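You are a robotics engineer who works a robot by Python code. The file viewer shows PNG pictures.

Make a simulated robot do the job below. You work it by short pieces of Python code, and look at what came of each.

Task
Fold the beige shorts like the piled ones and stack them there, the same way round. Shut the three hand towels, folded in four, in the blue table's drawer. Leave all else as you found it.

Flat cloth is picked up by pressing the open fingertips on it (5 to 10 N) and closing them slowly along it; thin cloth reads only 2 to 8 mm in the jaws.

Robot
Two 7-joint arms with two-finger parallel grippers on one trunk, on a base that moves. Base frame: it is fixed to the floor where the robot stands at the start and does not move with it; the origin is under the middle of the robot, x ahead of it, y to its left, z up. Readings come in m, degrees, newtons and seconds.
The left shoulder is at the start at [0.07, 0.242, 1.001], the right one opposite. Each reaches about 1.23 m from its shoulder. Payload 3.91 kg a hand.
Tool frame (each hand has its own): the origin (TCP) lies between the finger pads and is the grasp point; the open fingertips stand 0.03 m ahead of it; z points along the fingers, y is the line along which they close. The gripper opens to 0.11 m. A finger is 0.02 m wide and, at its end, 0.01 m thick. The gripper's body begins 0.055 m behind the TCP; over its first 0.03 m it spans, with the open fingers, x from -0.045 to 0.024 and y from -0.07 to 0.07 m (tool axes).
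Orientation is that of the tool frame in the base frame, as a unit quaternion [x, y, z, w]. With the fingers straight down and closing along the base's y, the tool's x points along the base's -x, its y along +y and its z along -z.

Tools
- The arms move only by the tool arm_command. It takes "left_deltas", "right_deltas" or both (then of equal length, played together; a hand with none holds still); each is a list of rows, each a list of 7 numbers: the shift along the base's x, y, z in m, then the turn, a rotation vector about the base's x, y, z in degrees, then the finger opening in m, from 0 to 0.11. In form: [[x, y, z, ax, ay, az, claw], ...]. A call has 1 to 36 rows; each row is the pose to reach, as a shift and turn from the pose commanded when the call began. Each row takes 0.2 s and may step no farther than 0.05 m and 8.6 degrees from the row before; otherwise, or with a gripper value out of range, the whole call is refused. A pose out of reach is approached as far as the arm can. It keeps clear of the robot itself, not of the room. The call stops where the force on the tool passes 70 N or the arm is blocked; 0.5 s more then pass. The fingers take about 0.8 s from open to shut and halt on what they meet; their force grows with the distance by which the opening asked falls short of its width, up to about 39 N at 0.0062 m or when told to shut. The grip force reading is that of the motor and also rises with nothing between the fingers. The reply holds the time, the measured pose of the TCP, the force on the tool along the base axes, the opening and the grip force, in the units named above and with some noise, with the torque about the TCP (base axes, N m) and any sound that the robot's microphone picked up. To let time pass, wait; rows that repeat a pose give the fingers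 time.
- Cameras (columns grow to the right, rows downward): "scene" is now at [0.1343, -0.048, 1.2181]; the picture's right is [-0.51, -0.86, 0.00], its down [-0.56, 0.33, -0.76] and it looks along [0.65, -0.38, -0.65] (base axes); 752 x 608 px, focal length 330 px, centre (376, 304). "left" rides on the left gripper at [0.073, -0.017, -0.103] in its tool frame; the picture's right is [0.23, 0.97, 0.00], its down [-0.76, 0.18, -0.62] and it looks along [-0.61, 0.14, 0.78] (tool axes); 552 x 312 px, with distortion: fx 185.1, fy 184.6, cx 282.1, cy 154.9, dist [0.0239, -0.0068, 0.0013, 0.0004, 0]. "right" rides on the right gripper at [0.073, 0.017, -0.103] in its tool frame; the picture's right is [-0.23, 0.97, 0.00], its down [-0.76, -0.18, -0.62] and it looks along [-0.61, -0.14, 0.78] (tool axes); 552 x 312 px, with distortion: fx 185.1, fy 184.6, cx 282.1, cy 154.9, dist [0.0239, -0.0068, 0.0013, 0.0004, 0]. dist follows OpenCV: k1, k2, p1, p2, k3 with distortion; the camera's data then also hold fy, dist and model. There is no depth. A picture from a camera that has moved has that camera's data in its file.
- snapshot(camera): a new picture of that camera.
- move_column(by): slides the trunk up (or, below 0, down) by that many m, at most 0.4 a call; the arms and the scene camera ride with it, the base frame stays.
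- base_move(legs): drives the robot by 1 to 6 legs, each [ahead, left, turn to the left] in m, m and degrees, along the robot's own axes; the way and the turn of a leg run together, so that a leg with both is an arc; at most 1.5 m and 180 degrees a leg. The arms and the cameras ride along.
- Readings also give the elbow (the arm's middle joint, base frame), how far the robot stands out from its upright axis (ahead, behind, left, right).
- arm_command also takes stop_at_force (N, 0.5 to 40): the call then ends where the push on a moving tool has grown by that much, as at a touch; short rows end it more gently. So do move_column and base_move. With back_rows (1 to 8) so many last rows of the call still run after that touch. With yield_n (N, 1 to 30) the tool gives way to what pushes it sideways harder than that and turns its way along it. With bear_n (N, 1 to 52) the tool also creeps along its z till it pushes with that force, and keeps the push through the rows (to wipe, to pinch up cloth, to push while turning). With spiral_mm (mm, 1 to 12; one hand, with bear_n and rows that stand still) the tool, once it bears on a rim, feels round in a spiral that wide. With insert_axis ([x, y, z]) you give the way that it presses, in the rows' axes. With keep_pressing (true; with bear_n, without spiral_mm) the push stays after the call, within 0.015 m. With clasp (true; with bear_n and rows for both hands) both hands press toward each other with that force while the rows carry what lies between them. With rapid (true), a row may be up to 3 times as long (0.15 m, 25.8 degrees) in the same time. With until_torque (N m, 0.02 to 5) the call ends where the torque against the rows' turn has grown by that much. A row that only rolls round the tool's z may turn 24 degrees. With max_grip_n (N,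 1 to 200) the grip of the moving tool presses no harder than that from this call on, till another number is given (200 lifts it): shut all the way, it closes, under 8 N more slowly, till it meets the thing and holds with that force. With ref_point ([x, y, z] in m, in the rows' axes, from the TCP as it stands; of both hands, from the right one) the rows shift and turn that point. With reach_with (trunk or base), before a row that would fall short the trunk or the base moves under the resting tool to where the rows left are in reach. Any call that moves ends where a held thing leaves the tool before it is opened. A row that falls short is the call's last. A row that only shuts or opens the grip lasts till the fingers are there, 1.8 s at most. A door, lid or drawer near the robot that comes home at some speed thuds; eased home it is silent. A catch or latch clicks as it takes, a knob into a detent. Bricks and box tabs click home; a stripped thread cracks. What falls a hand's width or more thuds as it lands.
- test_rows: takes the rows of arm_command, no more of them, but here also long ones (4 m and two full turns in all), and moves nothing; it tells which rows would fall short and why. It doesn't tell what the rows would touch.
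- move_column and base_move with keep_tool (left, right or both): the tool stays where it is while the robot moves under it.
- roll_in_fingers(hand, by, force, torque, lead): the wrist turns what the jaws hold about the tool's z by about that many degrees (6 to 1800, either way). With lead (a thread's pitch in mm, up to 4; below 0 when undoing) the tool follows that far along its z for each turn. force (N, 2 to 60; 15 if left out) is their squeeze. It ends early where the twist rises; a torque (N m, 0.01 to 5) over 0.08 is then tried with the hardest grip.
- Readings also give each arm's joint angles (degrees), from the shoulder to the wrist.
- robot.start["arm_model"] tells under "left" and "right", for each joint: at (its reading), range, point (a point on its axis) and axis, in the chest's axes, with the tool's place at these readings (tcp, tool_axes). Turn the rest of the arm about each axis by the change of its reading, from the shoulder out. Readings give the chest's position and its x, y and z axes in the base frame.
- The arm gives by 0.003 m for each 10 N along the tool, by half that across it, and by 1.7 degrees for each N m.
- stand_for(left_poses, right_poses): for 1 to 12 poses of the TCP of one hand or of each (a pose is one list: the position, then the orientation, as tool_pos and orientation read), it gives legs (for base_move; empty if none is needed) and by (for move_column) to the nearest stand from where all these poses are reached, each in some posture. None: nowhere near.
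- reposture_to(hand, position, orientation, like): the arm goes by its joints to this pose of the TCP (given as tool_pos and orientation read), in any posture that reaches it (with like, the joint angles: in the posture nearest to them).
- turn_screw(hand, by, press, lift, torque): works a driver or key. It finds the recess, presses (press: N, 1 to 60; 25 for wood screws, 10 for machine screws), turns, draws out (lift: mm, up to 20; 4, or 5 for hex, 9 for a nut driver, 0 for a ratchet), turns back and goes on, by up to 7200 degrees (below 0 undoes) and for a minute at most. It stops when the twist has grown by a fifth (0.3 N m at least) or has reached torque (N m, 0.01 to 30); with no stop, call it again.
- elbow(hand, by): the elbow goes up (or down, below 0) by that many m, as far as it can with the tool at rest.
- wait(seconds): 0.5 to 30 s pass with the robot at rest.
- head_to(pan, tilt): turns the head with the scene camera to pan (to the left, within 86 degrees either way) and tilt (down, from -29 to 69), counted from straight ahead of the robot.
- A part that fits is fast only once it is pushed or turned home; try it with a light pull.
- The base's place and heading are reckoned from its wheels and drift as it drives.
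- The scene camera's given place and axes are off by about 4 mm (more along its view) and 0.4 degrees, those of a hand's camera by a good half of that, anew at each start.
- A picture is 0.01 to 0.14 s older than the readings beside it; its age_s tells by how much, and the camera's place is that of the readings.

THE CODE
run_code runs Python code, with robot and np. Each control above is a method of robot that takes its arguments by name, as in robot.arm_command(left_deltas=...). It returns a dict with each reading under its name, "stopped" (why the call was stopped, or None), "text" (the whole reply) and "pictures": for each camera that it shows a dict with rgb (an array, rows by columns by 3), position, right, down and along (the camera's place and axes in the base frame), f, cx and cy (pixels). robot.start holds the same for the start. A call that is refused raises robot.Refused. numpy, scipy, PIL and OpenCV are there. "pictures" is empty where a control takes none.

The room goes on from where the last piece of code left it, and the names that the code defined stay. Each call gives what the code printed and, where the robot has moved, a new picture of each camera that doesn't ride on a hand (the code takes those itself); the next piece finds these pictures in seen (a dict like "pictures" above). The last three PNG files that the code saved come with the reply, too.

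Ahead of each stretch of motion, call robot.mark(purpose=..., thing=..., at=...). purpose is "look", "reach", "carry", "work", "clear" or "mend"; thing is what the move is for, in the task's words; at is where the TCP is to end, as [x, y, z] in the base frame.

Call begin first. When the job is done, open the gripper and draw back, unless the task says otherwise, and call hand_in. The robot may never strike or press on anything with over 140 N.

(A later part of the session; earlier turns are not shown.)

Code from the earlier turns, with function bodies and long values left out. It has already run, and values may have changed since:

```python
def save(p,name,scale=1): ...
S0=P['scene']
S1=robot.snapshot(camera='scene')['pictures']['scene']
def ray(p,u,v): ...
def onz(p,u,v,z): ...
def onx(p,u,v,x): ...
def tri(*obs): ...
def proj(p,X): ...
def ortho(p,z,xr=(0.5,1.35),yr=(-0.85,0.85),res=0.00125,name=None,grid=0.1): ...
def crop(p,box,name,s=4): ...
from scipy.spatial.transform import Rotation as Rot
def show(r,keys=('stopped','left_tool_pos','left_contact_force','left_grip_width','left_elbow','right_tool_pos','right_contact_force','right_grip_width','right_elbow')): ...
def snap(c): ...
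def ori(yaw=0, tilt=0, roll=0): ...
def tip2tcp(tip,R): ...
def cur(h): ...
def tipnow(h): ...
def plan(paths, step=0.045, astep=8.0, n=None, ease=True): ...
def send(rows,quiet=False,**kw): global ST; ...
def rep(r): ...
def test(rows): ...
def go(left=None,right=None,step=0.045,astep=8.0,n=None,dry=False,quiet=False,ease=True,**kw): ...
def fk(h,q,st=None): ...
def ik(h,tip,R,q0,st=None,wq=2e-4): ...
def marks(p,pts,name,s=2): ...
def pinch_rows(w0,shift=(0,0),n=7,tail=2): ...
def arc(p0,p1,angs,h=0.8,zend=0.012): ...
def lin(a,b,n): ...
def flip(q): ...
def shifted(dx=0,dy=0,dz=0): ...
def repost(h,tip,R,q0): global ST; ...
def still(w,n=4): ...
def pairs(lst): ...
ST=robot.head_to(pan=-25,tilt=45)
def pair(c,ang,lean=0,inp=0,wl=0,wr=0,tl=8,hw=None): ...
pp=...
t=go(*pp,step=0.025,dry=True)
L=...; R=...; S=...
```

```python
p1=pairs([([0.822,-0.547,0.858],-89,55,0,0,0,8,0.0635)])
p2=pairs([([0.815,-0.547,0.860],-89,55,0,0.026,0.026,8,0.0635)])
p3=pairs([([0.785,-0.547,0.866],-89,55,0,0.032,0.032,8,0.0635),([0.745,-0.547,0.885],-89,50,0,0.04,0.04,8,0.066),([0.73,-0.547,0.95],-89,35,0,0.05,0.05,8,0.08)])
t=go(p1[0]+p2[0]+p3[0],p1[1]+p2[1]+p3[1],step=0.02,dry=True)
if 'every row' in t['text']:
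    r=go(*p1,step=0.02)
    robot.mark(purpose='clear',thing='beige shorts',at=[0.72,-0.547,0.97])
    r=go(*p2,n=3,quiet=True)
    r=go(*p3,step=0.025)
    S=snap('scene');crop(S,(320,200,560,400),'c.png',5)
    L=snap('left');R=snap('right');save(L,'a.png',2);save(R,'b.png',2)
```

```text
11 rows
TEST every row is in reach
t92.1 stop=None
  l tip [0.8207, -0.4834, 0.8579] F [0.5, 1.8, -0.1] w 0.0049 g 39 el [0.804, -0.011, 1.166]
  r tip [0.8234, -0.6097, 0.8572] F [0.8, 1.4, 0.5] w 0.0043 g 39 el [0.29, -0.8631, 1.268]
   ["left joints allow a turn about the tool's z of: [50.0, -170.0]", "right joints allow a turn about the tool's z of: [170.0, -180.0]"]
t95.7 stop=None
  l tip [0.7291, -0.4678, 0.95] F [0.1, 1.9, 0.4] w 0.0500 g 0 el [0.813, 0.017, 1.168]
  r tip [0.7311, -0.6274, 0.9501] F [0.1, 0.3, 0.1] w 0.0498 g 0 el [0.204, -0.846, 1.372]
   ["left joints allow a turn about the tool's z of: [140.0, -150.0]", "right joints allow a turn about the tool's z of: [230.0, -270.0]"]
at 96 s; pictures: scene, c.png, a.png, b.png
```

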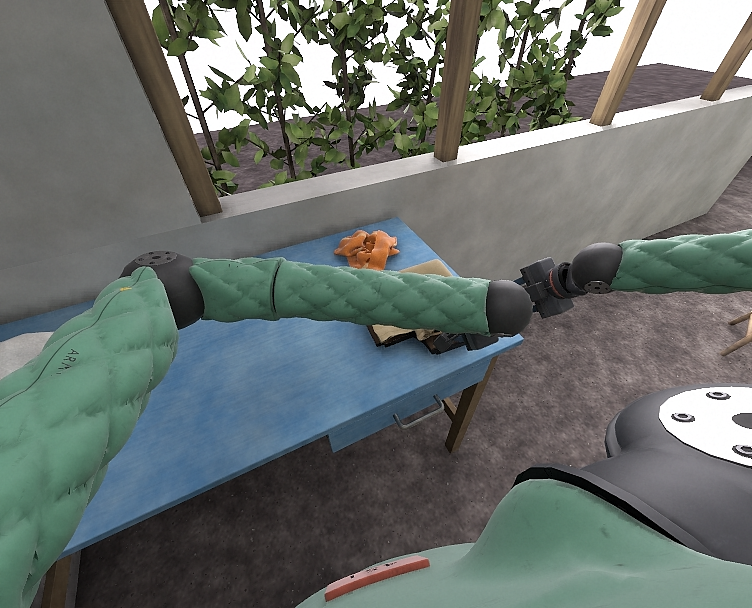

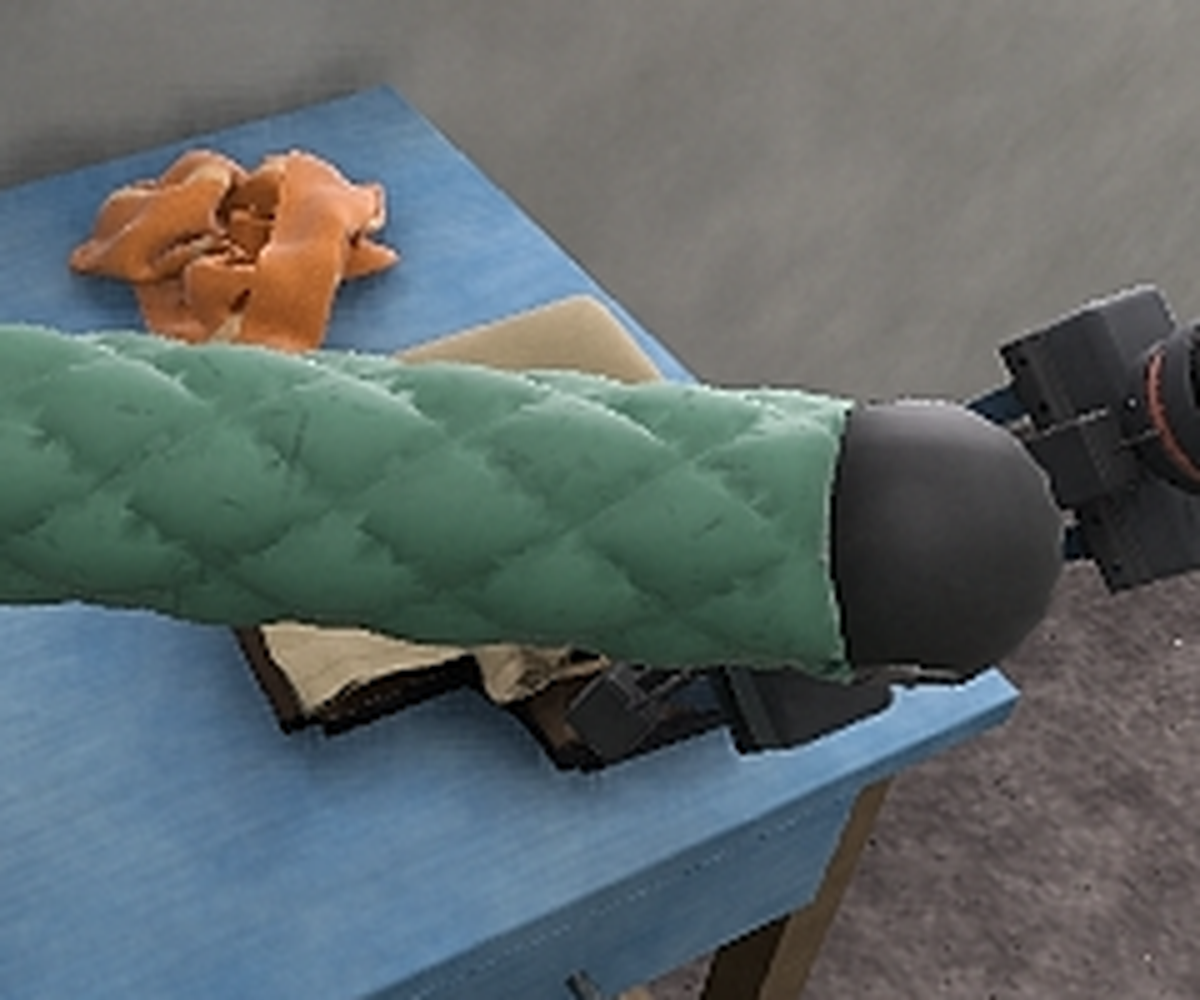

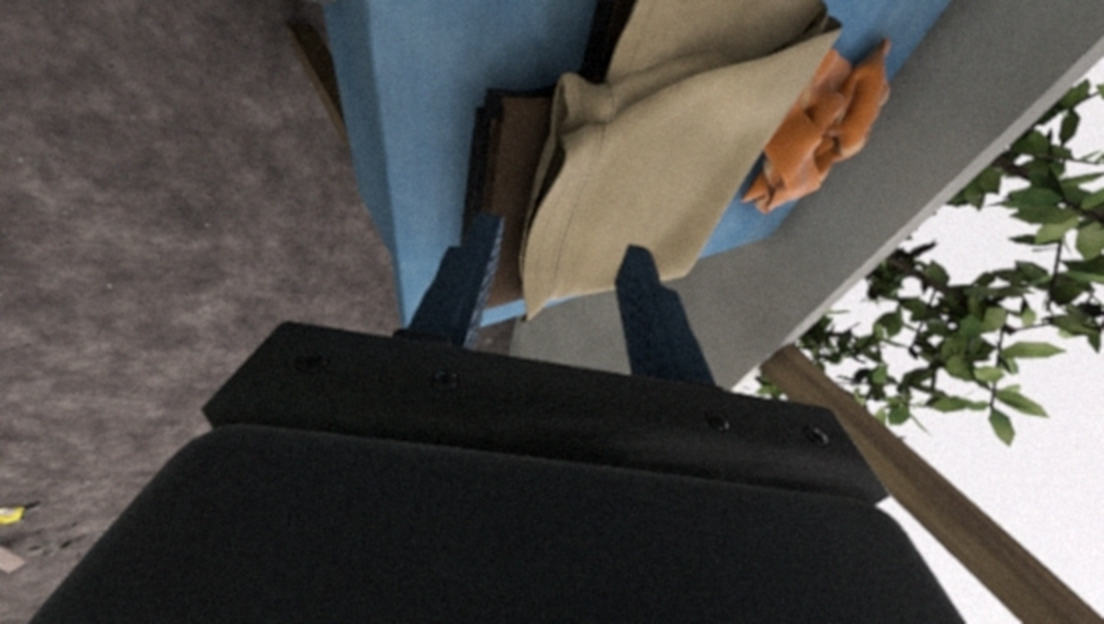

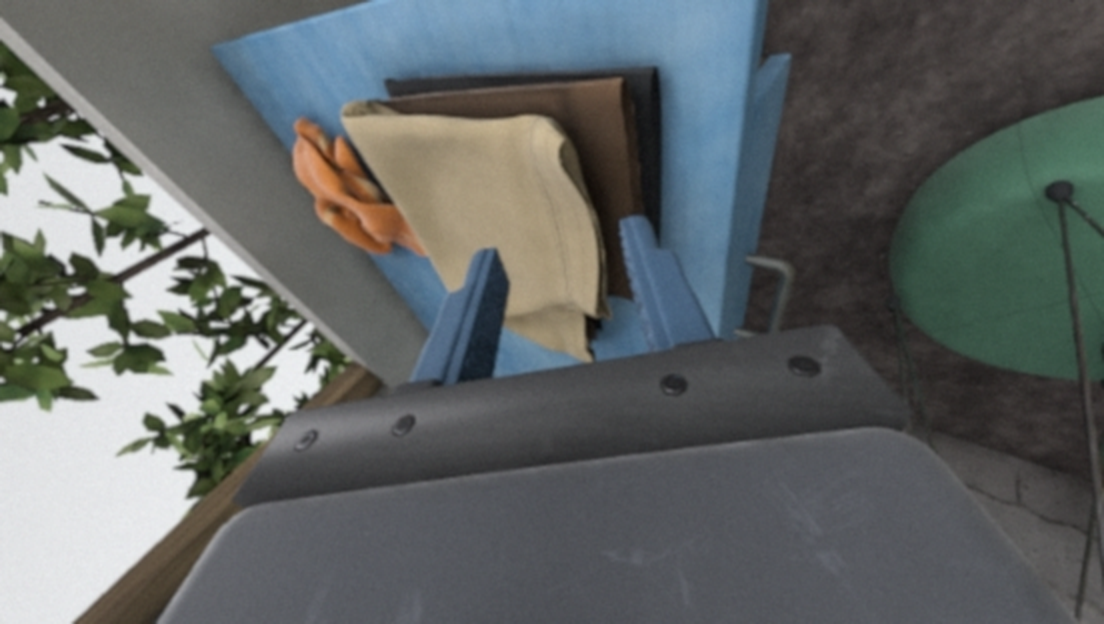

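```python
print(ST['left_joint angles'],ST['right_joint angles'])
Sx,Rx=S,R
lp=[([0.78,-0.33,1.03],ori(-70,5,15),0.05),([0.88,0.05,1.10],ori(-25,0,0),0.05),([0.93,0.30,1.05],ori(0,0,0),0.05)]
t=go(lp,dry=True)
if 'every row' in t['text']:
    robot.mark(purpose='reach',thing='hand towels',at=[0.93,0.30,1.08])
    r=go(lp)
    S=snap('scene');crop(S,(320,200,560,400),'c.png',5)
    ortho(S,0.845,xr=(0.68,1.1),yr=(-0.74,-0.26),res=0.0005,name='a.png',grid=0.05)
    crop(S,(320,340,520,460),'b.png',6)
```

```text
[78.1, -12.0, -99.2, 106.7, 42.3, -97.6, 26.9] [51.3, 108.5, -80.3, 135.3, 57.3, -29.4, -47.5]
20 rows
TEST every row is in reach
t100.7 stop=None
  l tip [0.9293, 0.3007, 1.05] F [-0.2, 0.4, 0.0] w 0.0500 g 0 el [0.556, 0.641, 1.24]
  r tip [0.7312, -0.6261, 0.9504] F [0.4, 0.6, 0.0] w 0.0498 g 0 el [0.205, -0.846, 1.373]
   ["left joints allow a turn about the tool's z of: [220.0, -120.0]"]
at 101 s; pictures: scene, c.png, a.png, b.png
```

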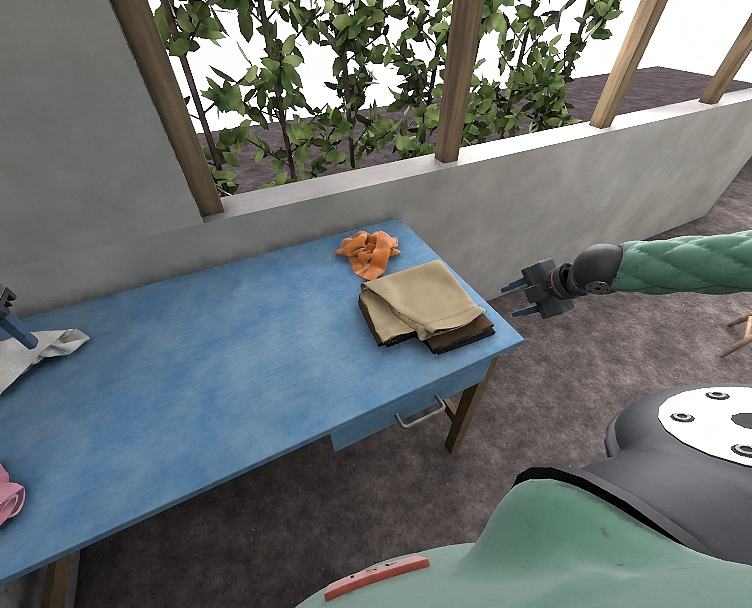

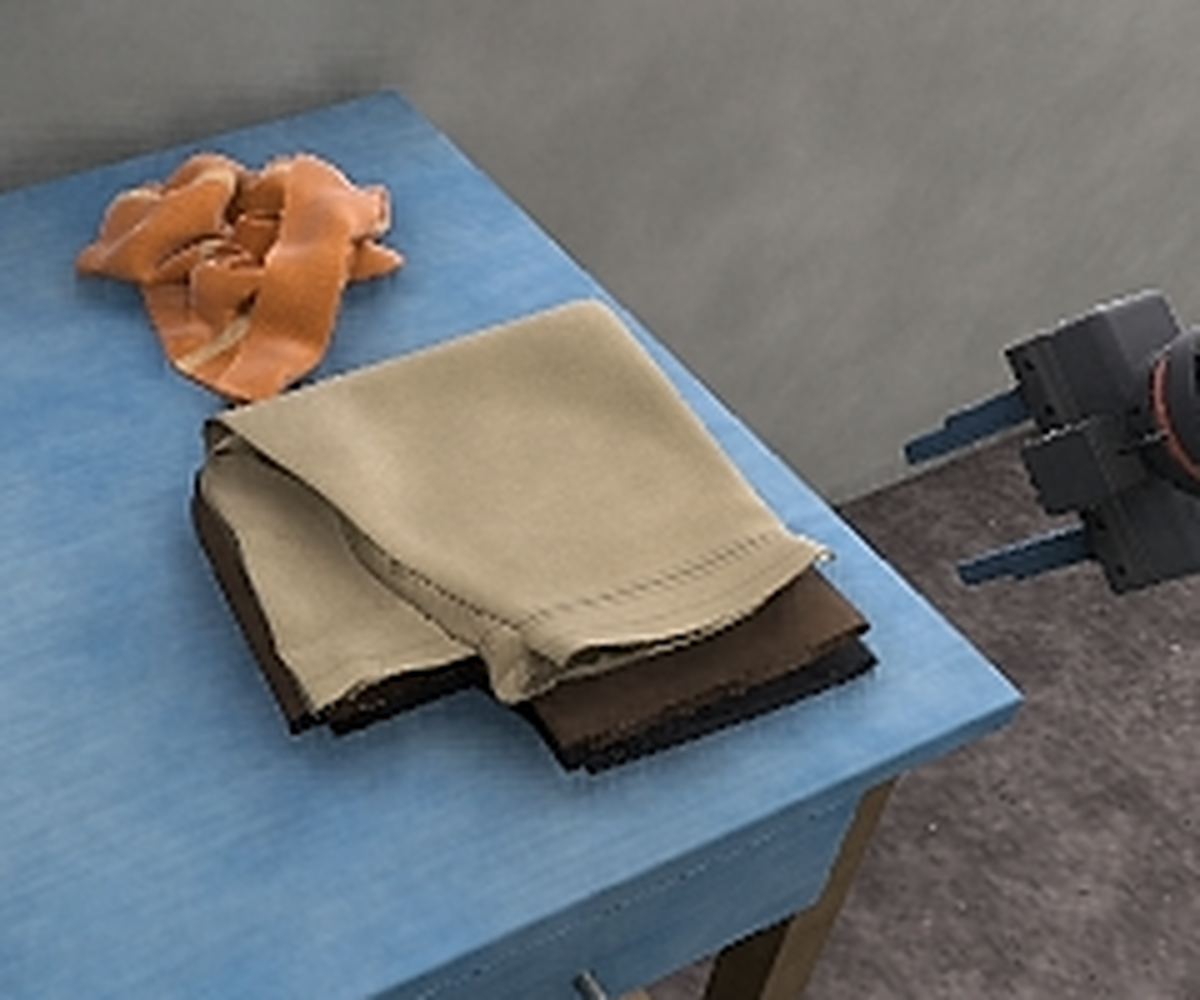

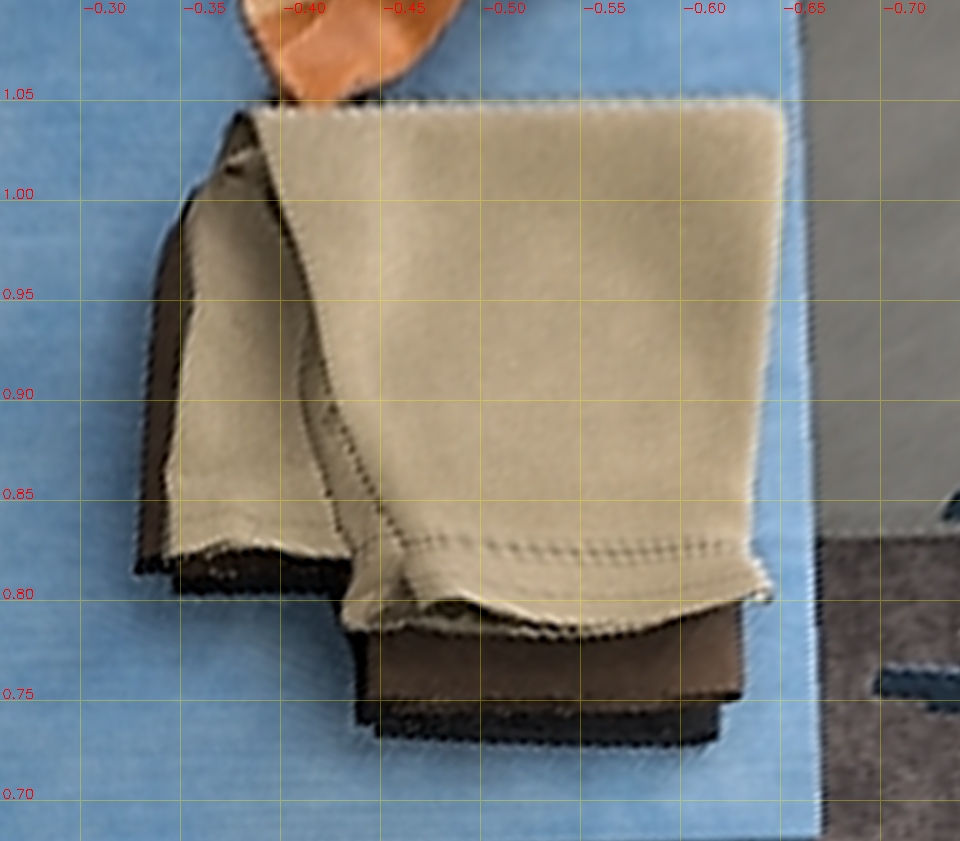

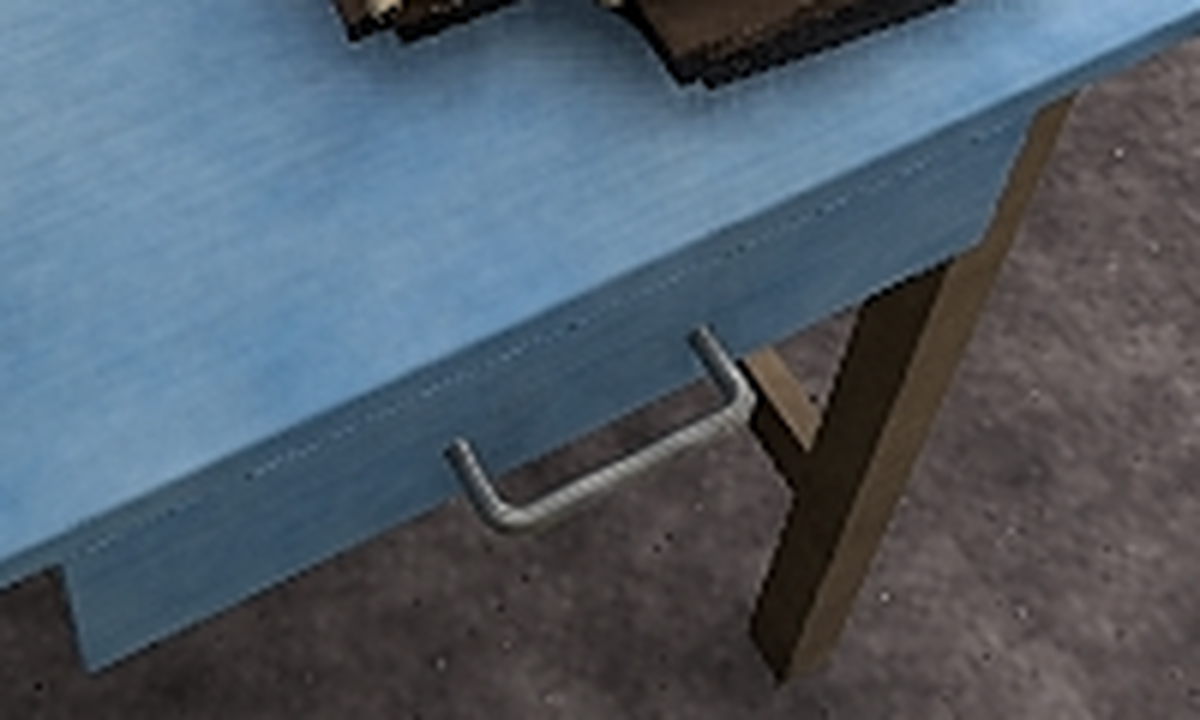

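```python
print('right bend',tri((S,444.2,407.5),(Rx,788/2,268/2)),tri((S,444.2,407.5),(S1,1381/2,812/2),(Rx,788/2,268/2)))
print('left bend',tri((S,405,426.7),(S1,1240/2,795/2)))
print('right root',tri((S,436.3,395.3),(Rx,750/2,260/2)))
print('drawer lower right',tri((S,483.5,380.8),(Rx,790/2,54/2)))
print('drawer lower left',tri((S,335,452),(S1,1036/2,766/2)))
print('table corner',tri((S,524.5,339.5),(S0,955/2,445/2)),onz(S,524.5,339.5,0.8))
print('edge',onz(S,320,340+555/6,0.8),onz(S,100,530,0.8))
```

```text
right bend (array([ 0.6617, -0.4401,  0.7152]), [0.0035, 0.0035]) (array([ 0.6628, -0.4394,  0.717 ]), [0.0052, 0.0036, 0.0021])
left bend (array([ 0.657 , -0.3243,  0.7149]), [0.0026, 0.0026])
right root (array([ 0.6976, -0.4404,  0.7155]), [0.002, 0.002])
drawer lower right (array([ 0.7036, -0.6083,  0.6662]), [0.0046, 0.0046])
drawer lower left (array([ 0.6876, -0.1524,  0.6723]), [0.0018, 0.0018])
table corner (array([ 0.7025, -0.7055,  0.8003]), [0.0021, 0.0021]) [ 0.70180398 -0.70786373  0.8       ]
edge [ 0.68876285 -0.13258398  0.8       ] [0.68389561 0.27322029 0.8       ]
at 101 s; pictures: none, as the robot has not moved
```

```python
def Rh(lean): return Rot.from_euler('z',-88.6,degrees=True)*Rot.from_euler('x',lean,degrees=True)*ori(180,0)
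BAR=np.array([0.657,-0.383,0.715]);DD=np.array([1,0.024,0])/np.hypot(1,0.024)
zz=Rh(60).apply([0,0,1]);print(zz)
tipH=BAR+0.018*zz
rp=[([0.64,-0.52,0.87],Rh(48),0.045),(tipH-0.06*zz,Rh(60),0.04)]
go(right=rp+[(tipH,Rh(60),0.04)],dry=True)
go(right=rp+[(tipH,Rh(60),0.04),(tipH-0.32*DD,Rh(60),0.0)],dry=True)
```

```text
[ 0.86576689  0.02115889 -0.5       ]
12 rows
TEST right hand would fall short: row 4, 5, 6, 7, 8, 9 (row 4: joint 4 at its end (1 is at the shoulder); short by 0.035 m and 3.0 degrees; another posture of the arm reaches the last pose; with reach_with the robot looks for a place from which the rows are in reach)
29 rows
TEST right hand would fall short: row 5, 6, 7, 8, 9, 10, 11, 12, 13 (row 5: joint 4 at its end (1 is at the shoulder); short by 0.013 m and 1.0 degrees; another posture of the arm reaches the last pose; with reach_with the robot looks for a place from which the rows are in reach)
at 101 s; pictures: scene
```

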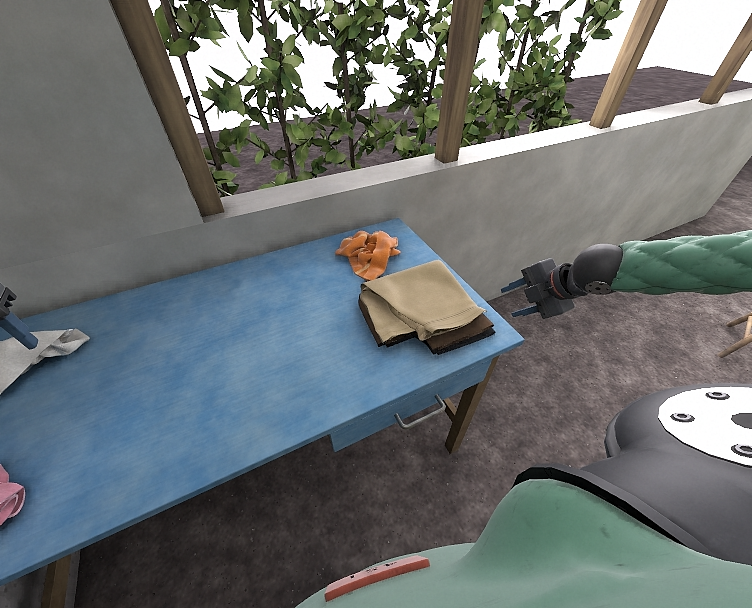

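```python
rp=[([0.665,-0.615,0.86],Rh(40),0.045),([0.63,-0.52,0.765],Rh(48),0.045),(tipH-0.05*zz,Rh(58),0.04)]
go(right=rp+[(tipH,Rh(58),0.04)],dry=True)
go(right=rp+[(tipH,Rh(58),0.04),(tipH-0.32*DD,Rh(58),0.0)],dry=True)
for q0 in [[10,40,-50,130,0,-40,0],[40,50,-80,130,30,-60,0]]:
    print(ik('right',tipH,Rh(58),np.array(q0,float)),ik('right',tipH-0.3*DD,Rh(58),np.array(q0,float)))
```

```text
13 rows
TEST every row is in reach
30 rows
TEST every row is in reach
(array([-12.,  64., -51., 131., -40., -57.,   4.]), 0.0, array([ 0.27, -0.79,  1.02])) (array([-28.,  70., -75., 133., -76., -76.,  25.]), 0.0, array([ 0.21, -0.82,  1.09]))
(array([ 22.,  69., -91., 131., -40., -67.,  17.]), 0.0, array([ 0.39, -0.81,  1.07])) (array([   5.,   70., -112.,  133.,  -72.,  -88.,   28.]), 0.0, array([ 0.31, -0.81,  1.06]))
at 101 s; pictures: scene
```

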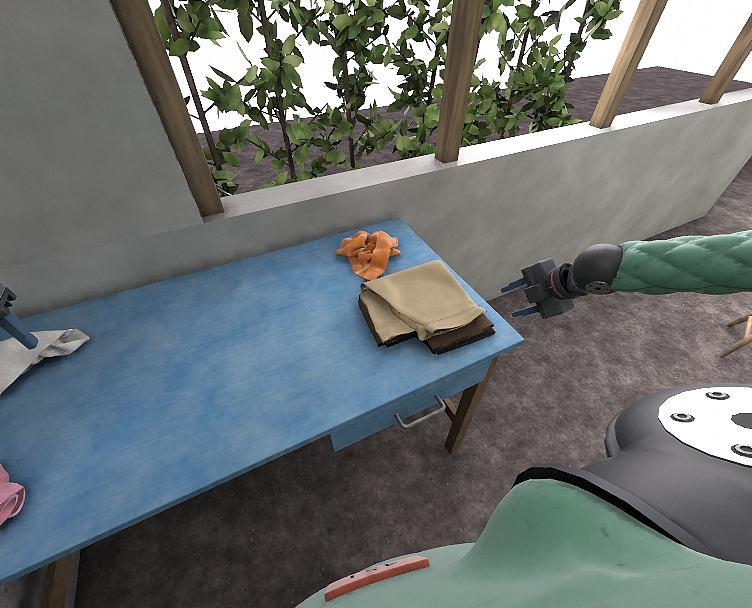

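```python
robot.mark(purpose='reach',thing="blue table's drawer",at=tip2tcp(tipH,Rh(58)).round(3).tolist())
r=go(right=rp)
print(ST['right_joint angles'])
R=snap('right');S=snap('scene')
marks(R,[BAR,BAR+[0,0.05,0],BAR-[0,0.05,0]],'a.png')
```

```text
t103.9 stop=None
  l tip [0.9295, 0.3013, 1.0495] F [0.1, 0.1, 0.0] w 0.0500 g 0 el [0.556, 0.642, 1.239]
  r tip [0.6291, -0.3845, 0.7299] F [0.2, -0.1, 0.4] w 0.0408 g 0 el [0.449, -0.815, 1.111]
   ["right joints allow a turn about the tool's z of: [150.0, -200.0]"]
[44.9, 69.3, -121.1, 136.4, -43.3, -77.2, 24.5]
at 104 s; pictures: scene, a.png
```

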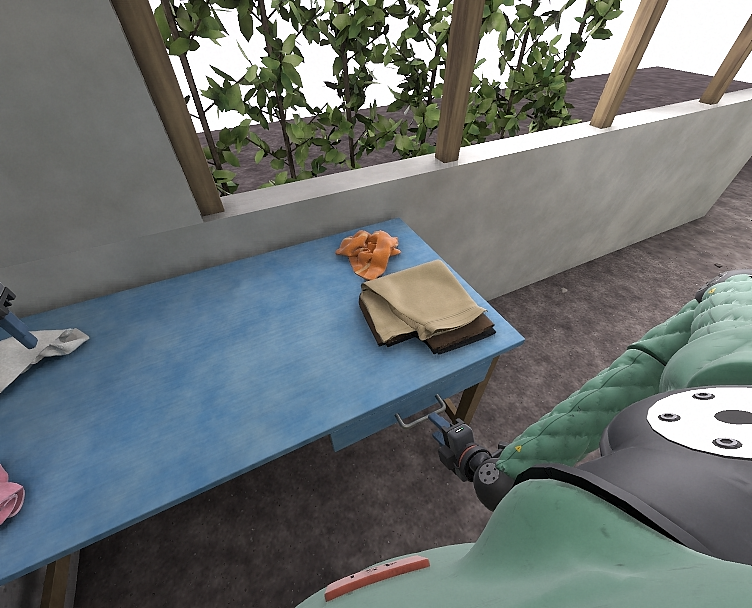

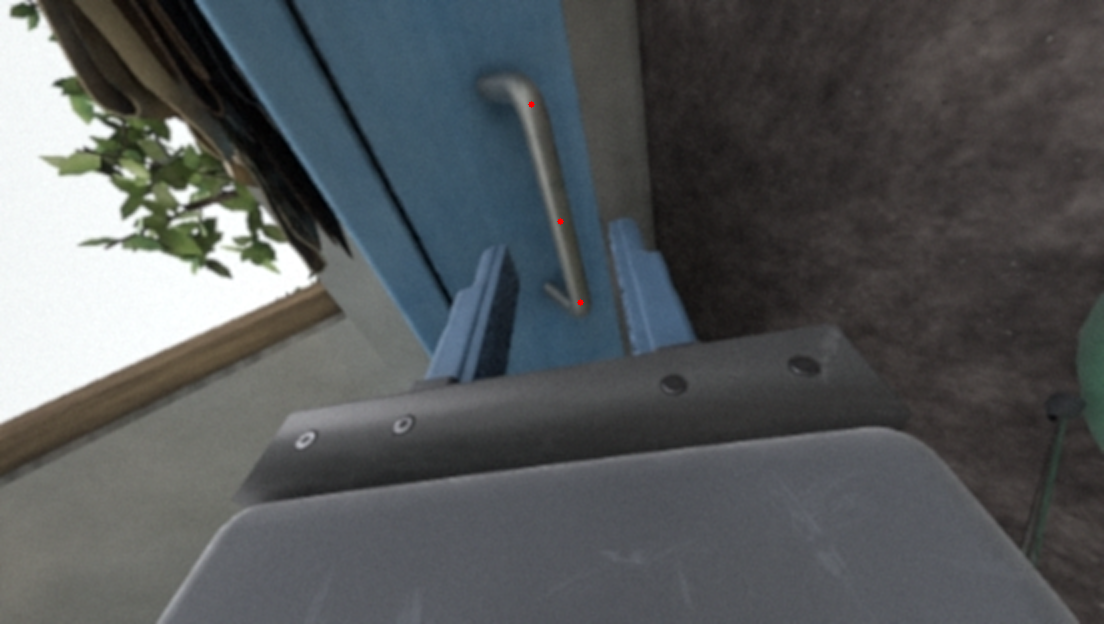

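```python
tipH=BAR+0.018*Rh(58).apply([0,0,1])
r=go(right=[(tipH,Rh(58),0.036)],step=0.02,quiet=True)
r=send({'right':still(0.0,1)})
robot.mark(purpose='work',thing="blue table's drawer",at=(tip2tcp(tipH,Rh(58))-0.3*DD).round(3).tolist())
T0=tipnow('right')
r=go(right=[(T0-0.025*DD,Rh(58),0)],n=4,stop_at_force=25)
if not r['stopped']:
    r=go(right=[(T0-0.22*DD,Rh(58),0)],step=0.025,yield_n=8)
S=snap('scene');crop(S,(280,300,580,560),'a.png',4)
R=snap('right');save(R,'b.png',2)
```

```text
t105.9 stop=None
  l tip [0.9294, 0.3011, 1.0497] F [0.0, 0.4, -0.1] w 0.0500 g 0 el [0.556, 0.642, 1.239]
  r tip [0.672, -0.3824, 0.7049] F [-1.1, 0.3, 0.3] w 0.0117 g 39 el [0.472, -0.805, 1.101]
   ["right joints allow a turn about the tool's z of: [160.0, -210.0]"]
t107.3 stop=None
  l tip [0.9293, 0.3011, 1.0498] F [-0.1, 0.2, -0.3] w 0.0500 g 0 el [0.556, 0.642, 1.239]
  r tip [0.6494, -0.3829, 0.705] F [3.3, 0.3, 0.2] w 0.0117 g 39 el [0.463, -0.807, 1.098]
   ["right joints allow a turn about the tool's z of: [150.0, -210.0]"]
t109.4 stop=None
  l tip [0.9291, 0.3014, 1.0497] F [-0.2, 0.1, 0.1] w 0.0500 g 0 el [0.557, 0.641, 1.239]
  r tip [0.4508, -0.3865, 0.7049] F [2.1, 6.0, -0.9] w 0.0117 g 39 el [0.388, -0.811, 1.063]
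   ["right joints allow a turn about the tool's z of: [140.0, -200.0]"]
at 109 s; pictures: scene, a.png, b.png
```

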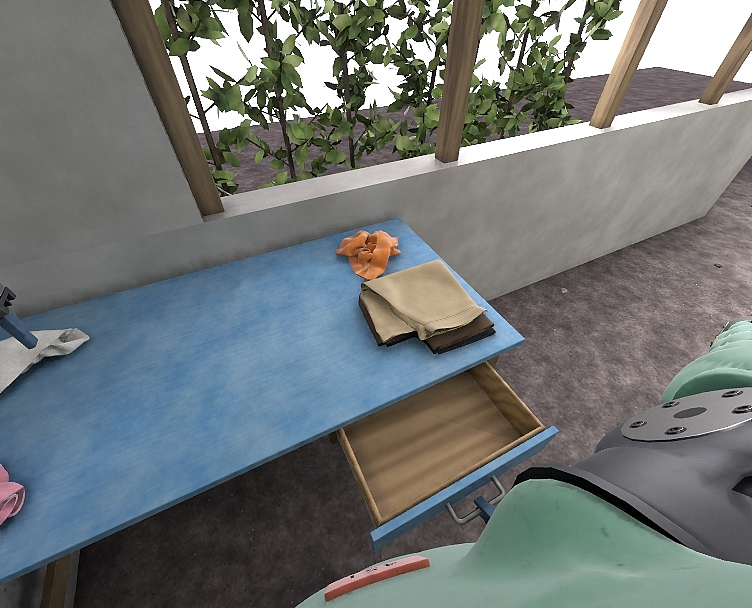

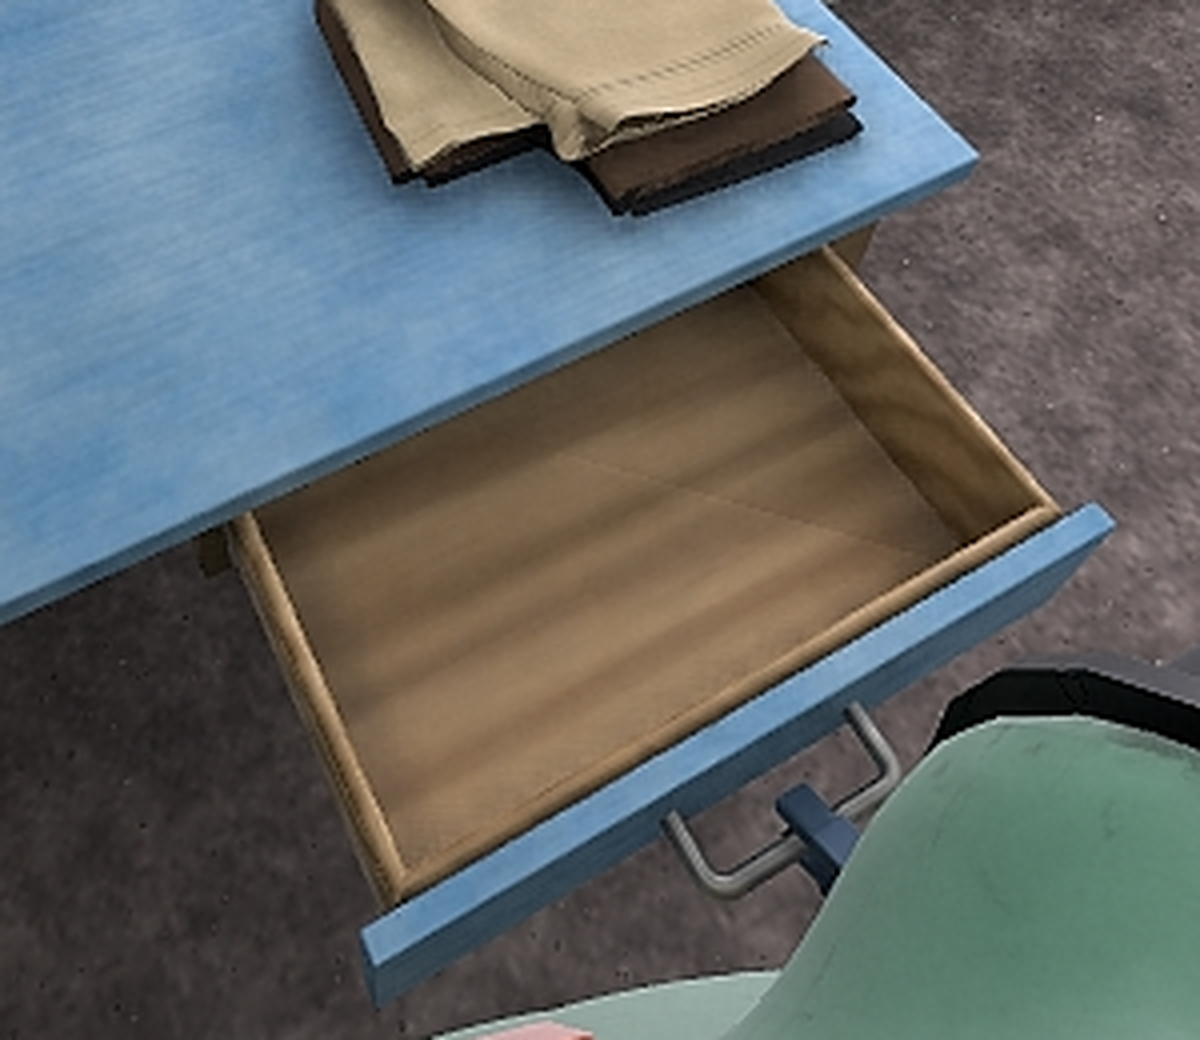

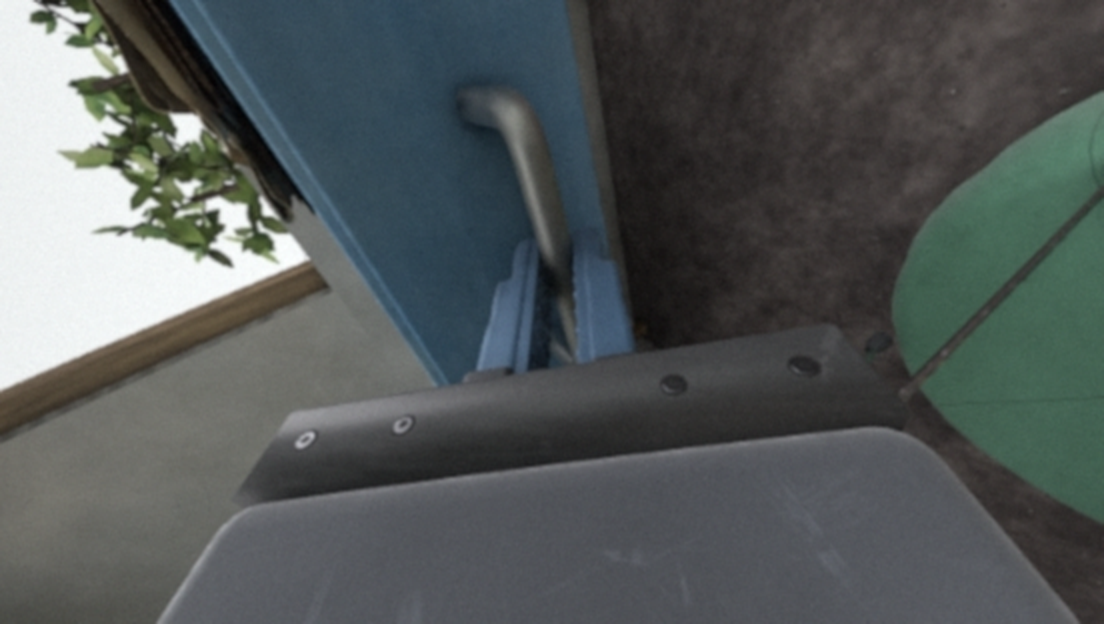

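```python
T1=tipnow('right')
r=go(right=[(T1+[-0.10,0.0,0],Rh(58),0)],step=0.02,stop_at_force=12,ease=False)
S=snap('scene');crop(S,(280,300,600,600),'a.png',4)
```

```text
t113.8 stop=None
  l tip [0.9293, 0.301, 1.0497] F [-0.4, 0.3, 0.0] w 0.0500 g 0 el [0.557, 0.641, 1.239]
  r tip [0.3507, -0.3884, 0.7049] F [3.3, -0.3, -1.0] w 0.0117 g 39 el [0.331, -0.808, 1.043]
   ["right joints allow a turn about the tool's z of: [140.0, -200.0]"]
at 114 s; pictures: scene, a.png
```

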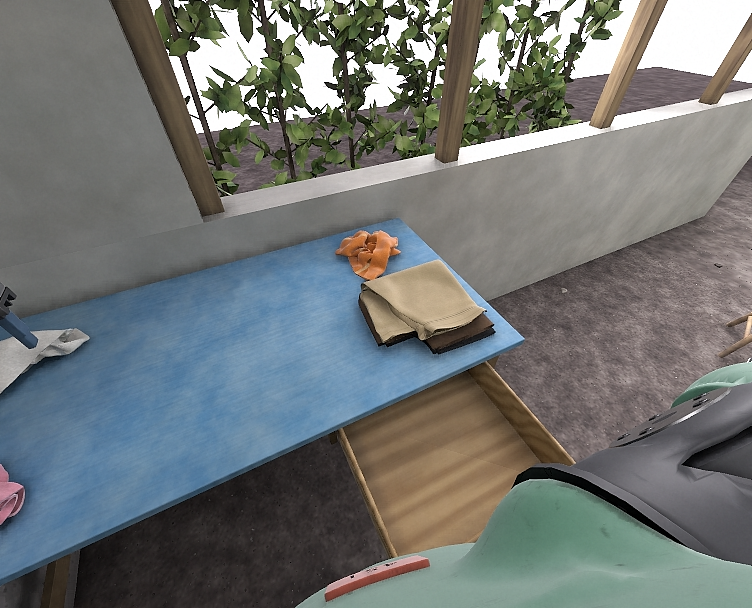

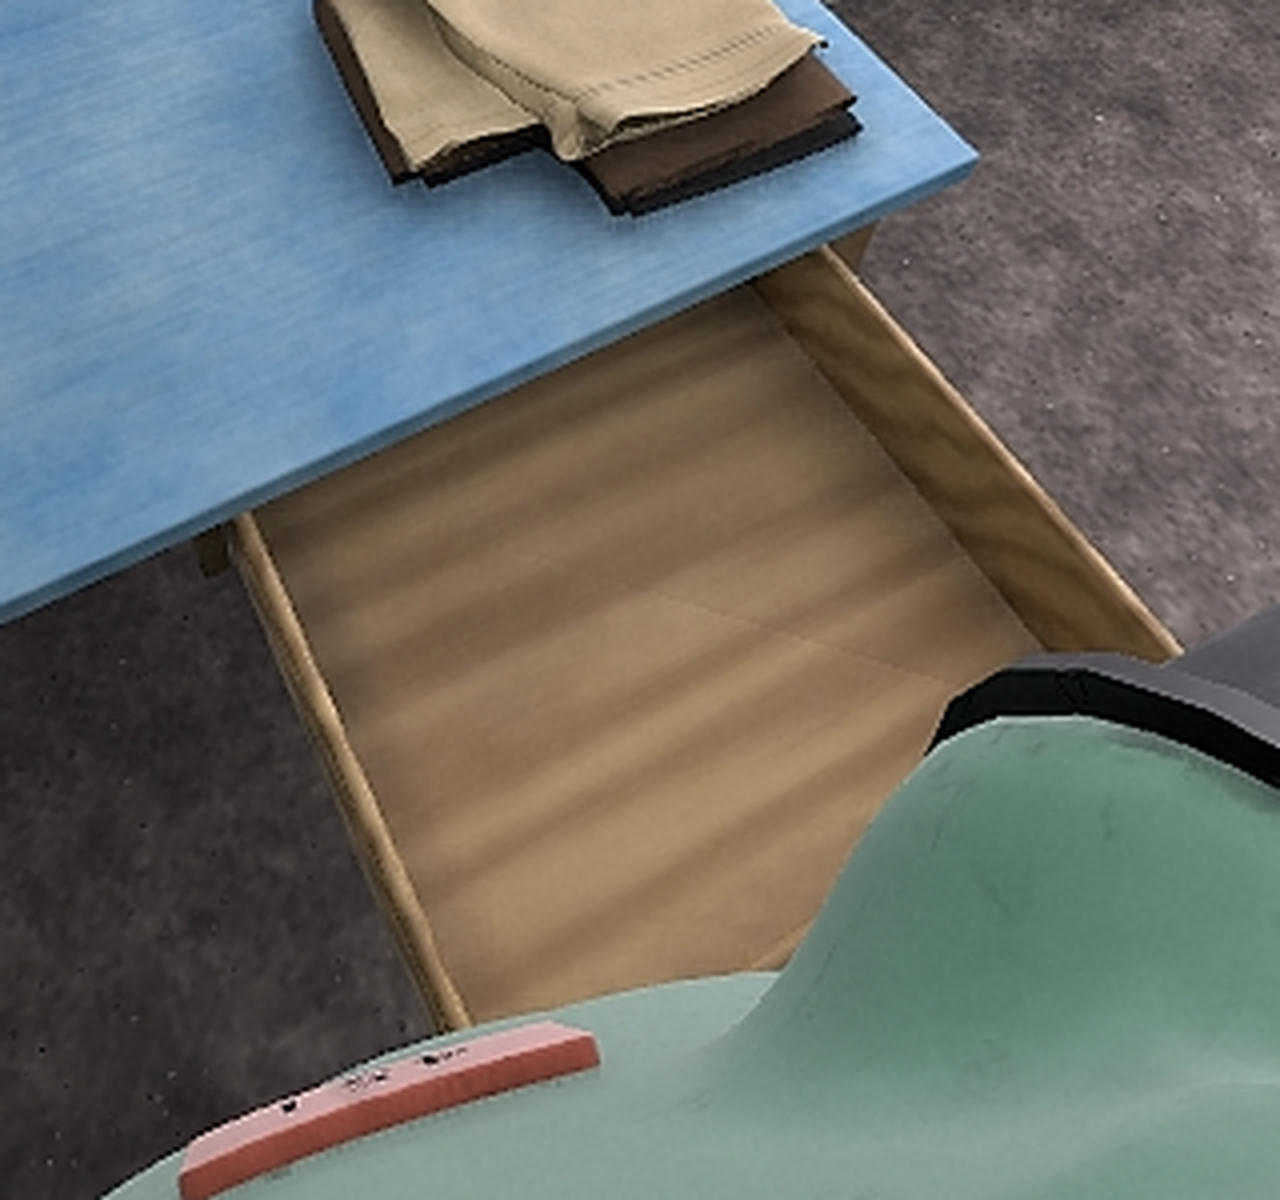

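```python
TH=tipnow('right');zz=Rh(58).apply([0,0,1])
rp=[(TH-0.045*zz,Rh(58),0.04),([0.31,-0.55,0.76],Rh(48),0.045),([0.37,-0.70,0.85],Rh(30),0.045),([0.65,-0.72,0.97],Rh(15),0.045),([0.95,-0.55,1.0],ori(50,5,-8),0.045),([1.12,-0.46,0.96],ori(10,0),0.045)]
t=go(right=rp,dry=True)
if 'every row' in t['text']:
    robot.mark(purpose='clear',thing="blue table's drawer",at=[0.31,-0.39,0.745])
    send({'right':still(0.04,1)},quiet=True)
    robot.mark(purpose='reach',thing="hand towels",at=[1.12,-0.46,0.99])
    r=go(right=rp);print(ST['right_joint angles'])
    ST=robot.head_to(pan=0,tilt=48)
    S=snap('scene');R=snap('right');L=snap('left')
    save(R,'a.png',2);save(L,'b.png',2)
```

```text
35 rows
TEST right hand would fall short: row 31, 32, 33, 34, 35 (row 31: joint 2, 7 at its end (1 is at the shoulder); short by 0.01 m and 2.0 degrees; another posture of the arm reaches the last pose; with reach_with the robot looks for a place from which the rows are in reach)
at 114 s; pictures: scene
```

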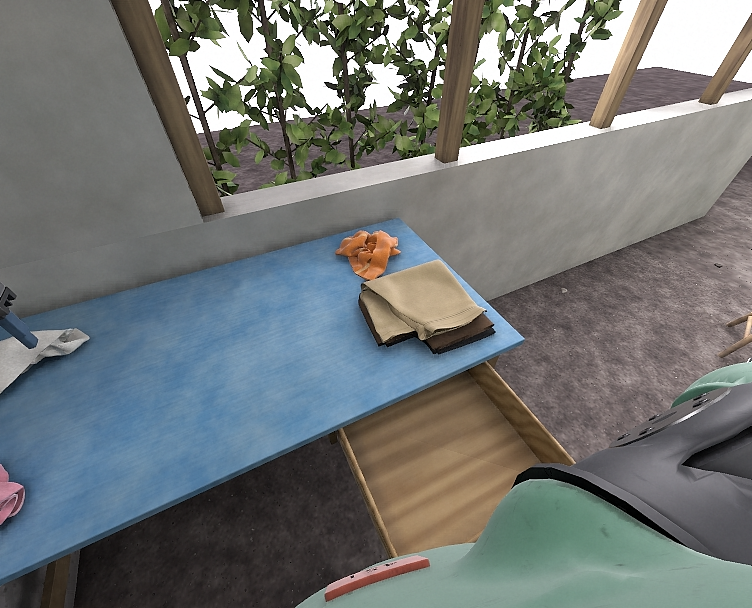

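```python
rp=[(TH-0.045*zz,Rh(58),0.04),([0.31,-0.52,0.76],Rh(50),0.045),([0.38,-0.66,0.84],Rh(35),0.045),([0.62,-0.68,0.97],Rh(15),0.045)]
t=go(right=rp,dry=True)
if 'every row' in t['text']:
    robot.mark(purpose='clear',thing="blue table's drawer",at=[0.31,-0.39,0.745])
    send({'right':still(0.04,1)},quiet=True)
    robot.mark(purpose='reach',thing="hand towels",at=[1.12,-0.46,0.99])
    r=go(right=rp);print(ST['right_joint angles'])
    t=go(right=[([0.9,-0.52,1.0],ori(50,5,-6),0.045),([1.12,-0.46,0.97],ori(10,0),0.045)],dry=True)
```

```text
17 rows
TEST every row is in reach
t118.6 stop=None
  l tip [0.9283, 0.3011, 1.0505] F [0.1, -0.3, -0.1] w 0.0500 g 0 el [0.555, 0.642, 1.24]
  r tip [0.6194, -0.6801, 0.9697] F [0.0, -0.1, 0.1] w 0.0457 g 0 el [0.436, -0.675, 1.671]
   ["right joints allow a turn about the tool's z of: [230.0, -270.0]"]
[-14.9, 142.2, -48.9, 137.5, -25.0, -4.8, 55.2]
13 rows
TEST every row is in reach
at 119 s; pictures: scene
```

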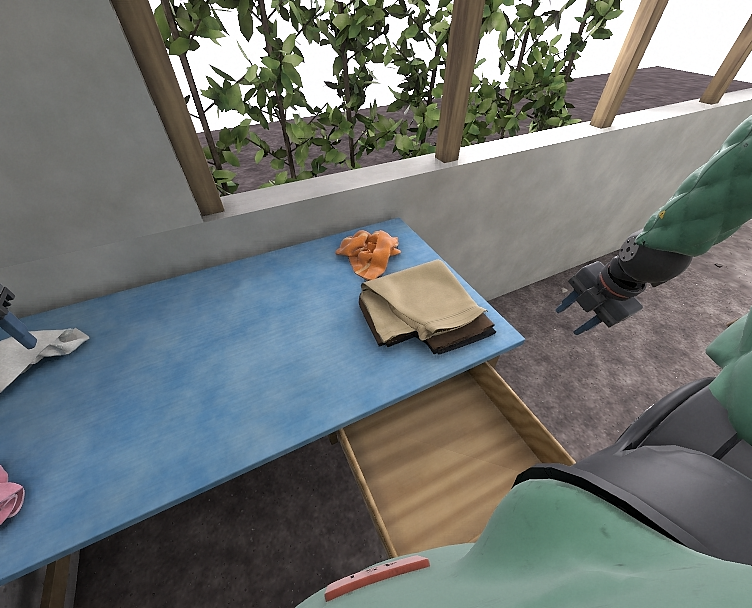

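```python
repost('right',[1.10,-0.47,0.97],ori(0,0),[75,45,-85,80,85,-82,30])
ST=robot.head_to(pan=0,tilt=48)
S=snap('scene');R=snap('right');L=snap('left')
save(R,'a.png',2);save(L,'b.png',2)
ortho(R,0.82,xr=(1.02,1.40),yr=(-0.66,-0.3),res=0.0004,name='c.png',grid=0.05)
```

```text
Traceback (most recent call last):
  File "code48", line 2, in <module>
    repost('right',[1.10,-0.47,0.97],ori(0,0),[75,45,-85,80,85,-82,30])
    ~~~~~~^^^^^^^^^^^^^^^^^^^^^^^^^^^^^^^^^^^^^^^^^^^^^^^^^^^^^^^^^^^^^
  File "code23", line 5, in repost
    ST=robot.reposture_to(hand=h,position=tip2tcp(tip,R).round(4).tolist(),orientation=R.as_quat().round(5).tolist(),like=q[0].tolist());rep(ST);print(ST[h+'_joint angles'])
Refused: it found no way there; nothing moved
at 119 s; pictures: scene
```

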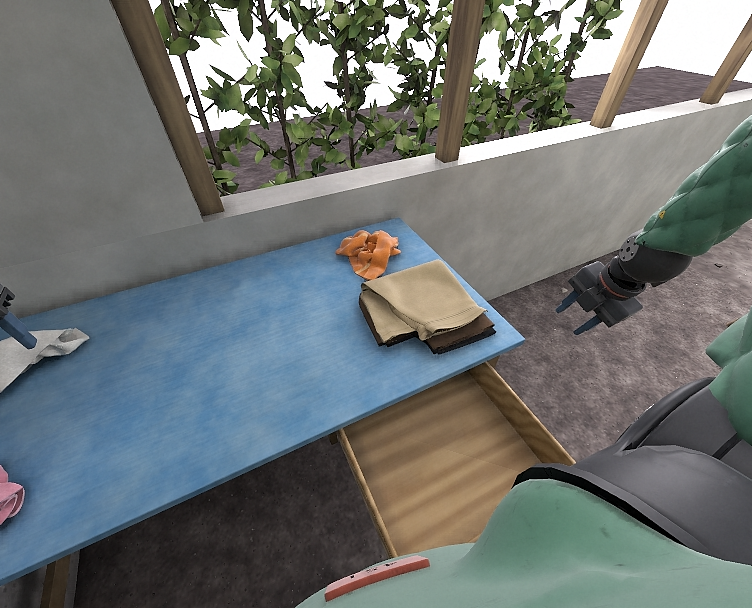

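```python
def jpath(h,q1,q0=None):
    q0=np.array(ST[h+'_joint angles']) if q0 is None else np.array(q0,float)
    ps=np.array([fk(h,q0+(np.array(q1)-q0)*s)[0] for s in np.linspace(0,1,21)])
    d=ps[-1]-ps[0];d/=np.linalg.norm(d);v=ps-ps[0];dev=np.linalg.norm(v-np.outer(v@d,d),axis=1).max()
    return round(dev,3),round(ps[:,2].min()-min(ps[0,2],ps[-1,2]),3),ps
for tip in ([1.10,-0.47,0.97],[0.95,-0.55,1.0],[0.85,-0.6,1.0],[1.1,-0.5,1.05]):
    for q0 in ([75,45,-85,80,85,-82,30],[100,50,-120,80,50,-60,30],[50,40,-50,80,110,-90,30]):
        q=ik('right',tip,ori(0,0),np.array(q0,float));print(tip,q,jpath('right',q[0])[:2])
print(jpath('right',ik('right',[1.10,-0.47,0.97],ori(0,0),np.array([75,45,-85,80,85,-82,30.]))[0])[2][::2].round(2))
```

```text
[1.1, -0.47, 0.97] (array([ 79.,  52., -84.,  85.,  84., -87.,  34.]), 0.0, array([ 0.67, -0.72,  1.22])) (np.float64(0.261), np.float64(-0.14))
[1.1, -0.47, 0.97] (array([  96.,   50., -109.,   85.,   95.,  -76.,   34.]), 0.0, array([ 0.68, -0.71,  1.31])) (np.float64(0.264), np.float64(-0.198))
[1.1, -0.47, 0.97] (array([ 65.,  49., -62.,  85.,  73., -97.,  32.]), 0.0, array([ 0.66, -0.7 ,  1.14])) (np.float64(0.259), np.float64(-0.104))
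[0.95, -0.55, 1.0] (array([ 78.,  70., -83., 106.,  85., -88.,  36.]), 0.0, array([ 0.52, -0.81,  1.24])) (np.float64(0.19), np.float64(-0.076))
[0.95, -0.55, 1.0] (array([ 104.,   68., -115.,  106.,   92.,  -77.,   36.]), 0.0, array([ 0.53, -0.81,  1.33])) (np.float64(0.188), np.float64(-0.126))
[0.95, -0.55, 1.0] (array([ 55.,  66., -53., 106.,  78., -98.,  34.]), 0.0, array([ 0.52, -0.8 ,  1.16])) (np.float64(0.185), np.float64(-0.039))
[0.85, -0.6, 1.0] (array([ 77.,  82., -83., 116.,  86., -85.,  34.]), 0.0, array([ 0.42, -0.85,  1.26])) (np.float64(0.159), np.float64(-0.039))
[0.85, -0.6, 1.0] (array([ 107.,   81., -116.,  116.,   89.,  -81.,   34.]), 0.0, array([ 0.42, -0.85,  1.3 ])) (np.float64(0.157), np.float64(-0.082))
[0.85, -0.6, 1.0] (array([ 47.,  80., -50., 116.,  83., -91.,  34.]), 0.0, array([ 0.41, -0.85,  1.22])) (np.float64(0.147), np.float64(-0.013))
[1.1, -0.5, 1.05] (array([ 84.,  54., -82.,  85.,  86., -92.,  32.]), 0.0, array([ 0.66, -0.73,  1.25])) (np.float64(0.265), np.float64(-0.096))
[1.1, -0.5, 1.05] (array([ 101.,   53., -108.,   85.,   97.,  -81.,   31.]), 0.0, array([ 0.66, -0.72,  1.34])) (np.float64(0.264), np.float64(-0.154))
[1.1, -0.5, 1.05] (array([  69.,   50.,  -60.,   85.,   76., -103.,   30.]), 0.0, array([ 0.66, -0.71,  1.17])) (np.float64(0.264), np.float64(-0.065))
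[[ 0.61 -0.68  1.  ]
 [ 0.65 -0.74  1.  ]
 [ 0.69 -0.8   1.  ]
 [ 0.72 -0.84  0.97]
 [ 0.75 -0.86  0.94]
 [ 0.8  -0.85  0.9 ]
 [ 0.86 -0.82  0.87]
 [ 0.92 -0.75  0.86]
 [ 0.99 -0.67  0.87]
 [ 1.05 -0.58  0.92]
 [ 1.1  -0.48  1.  ]]
at 119 s; pictures: none, as the robot has not moved
```

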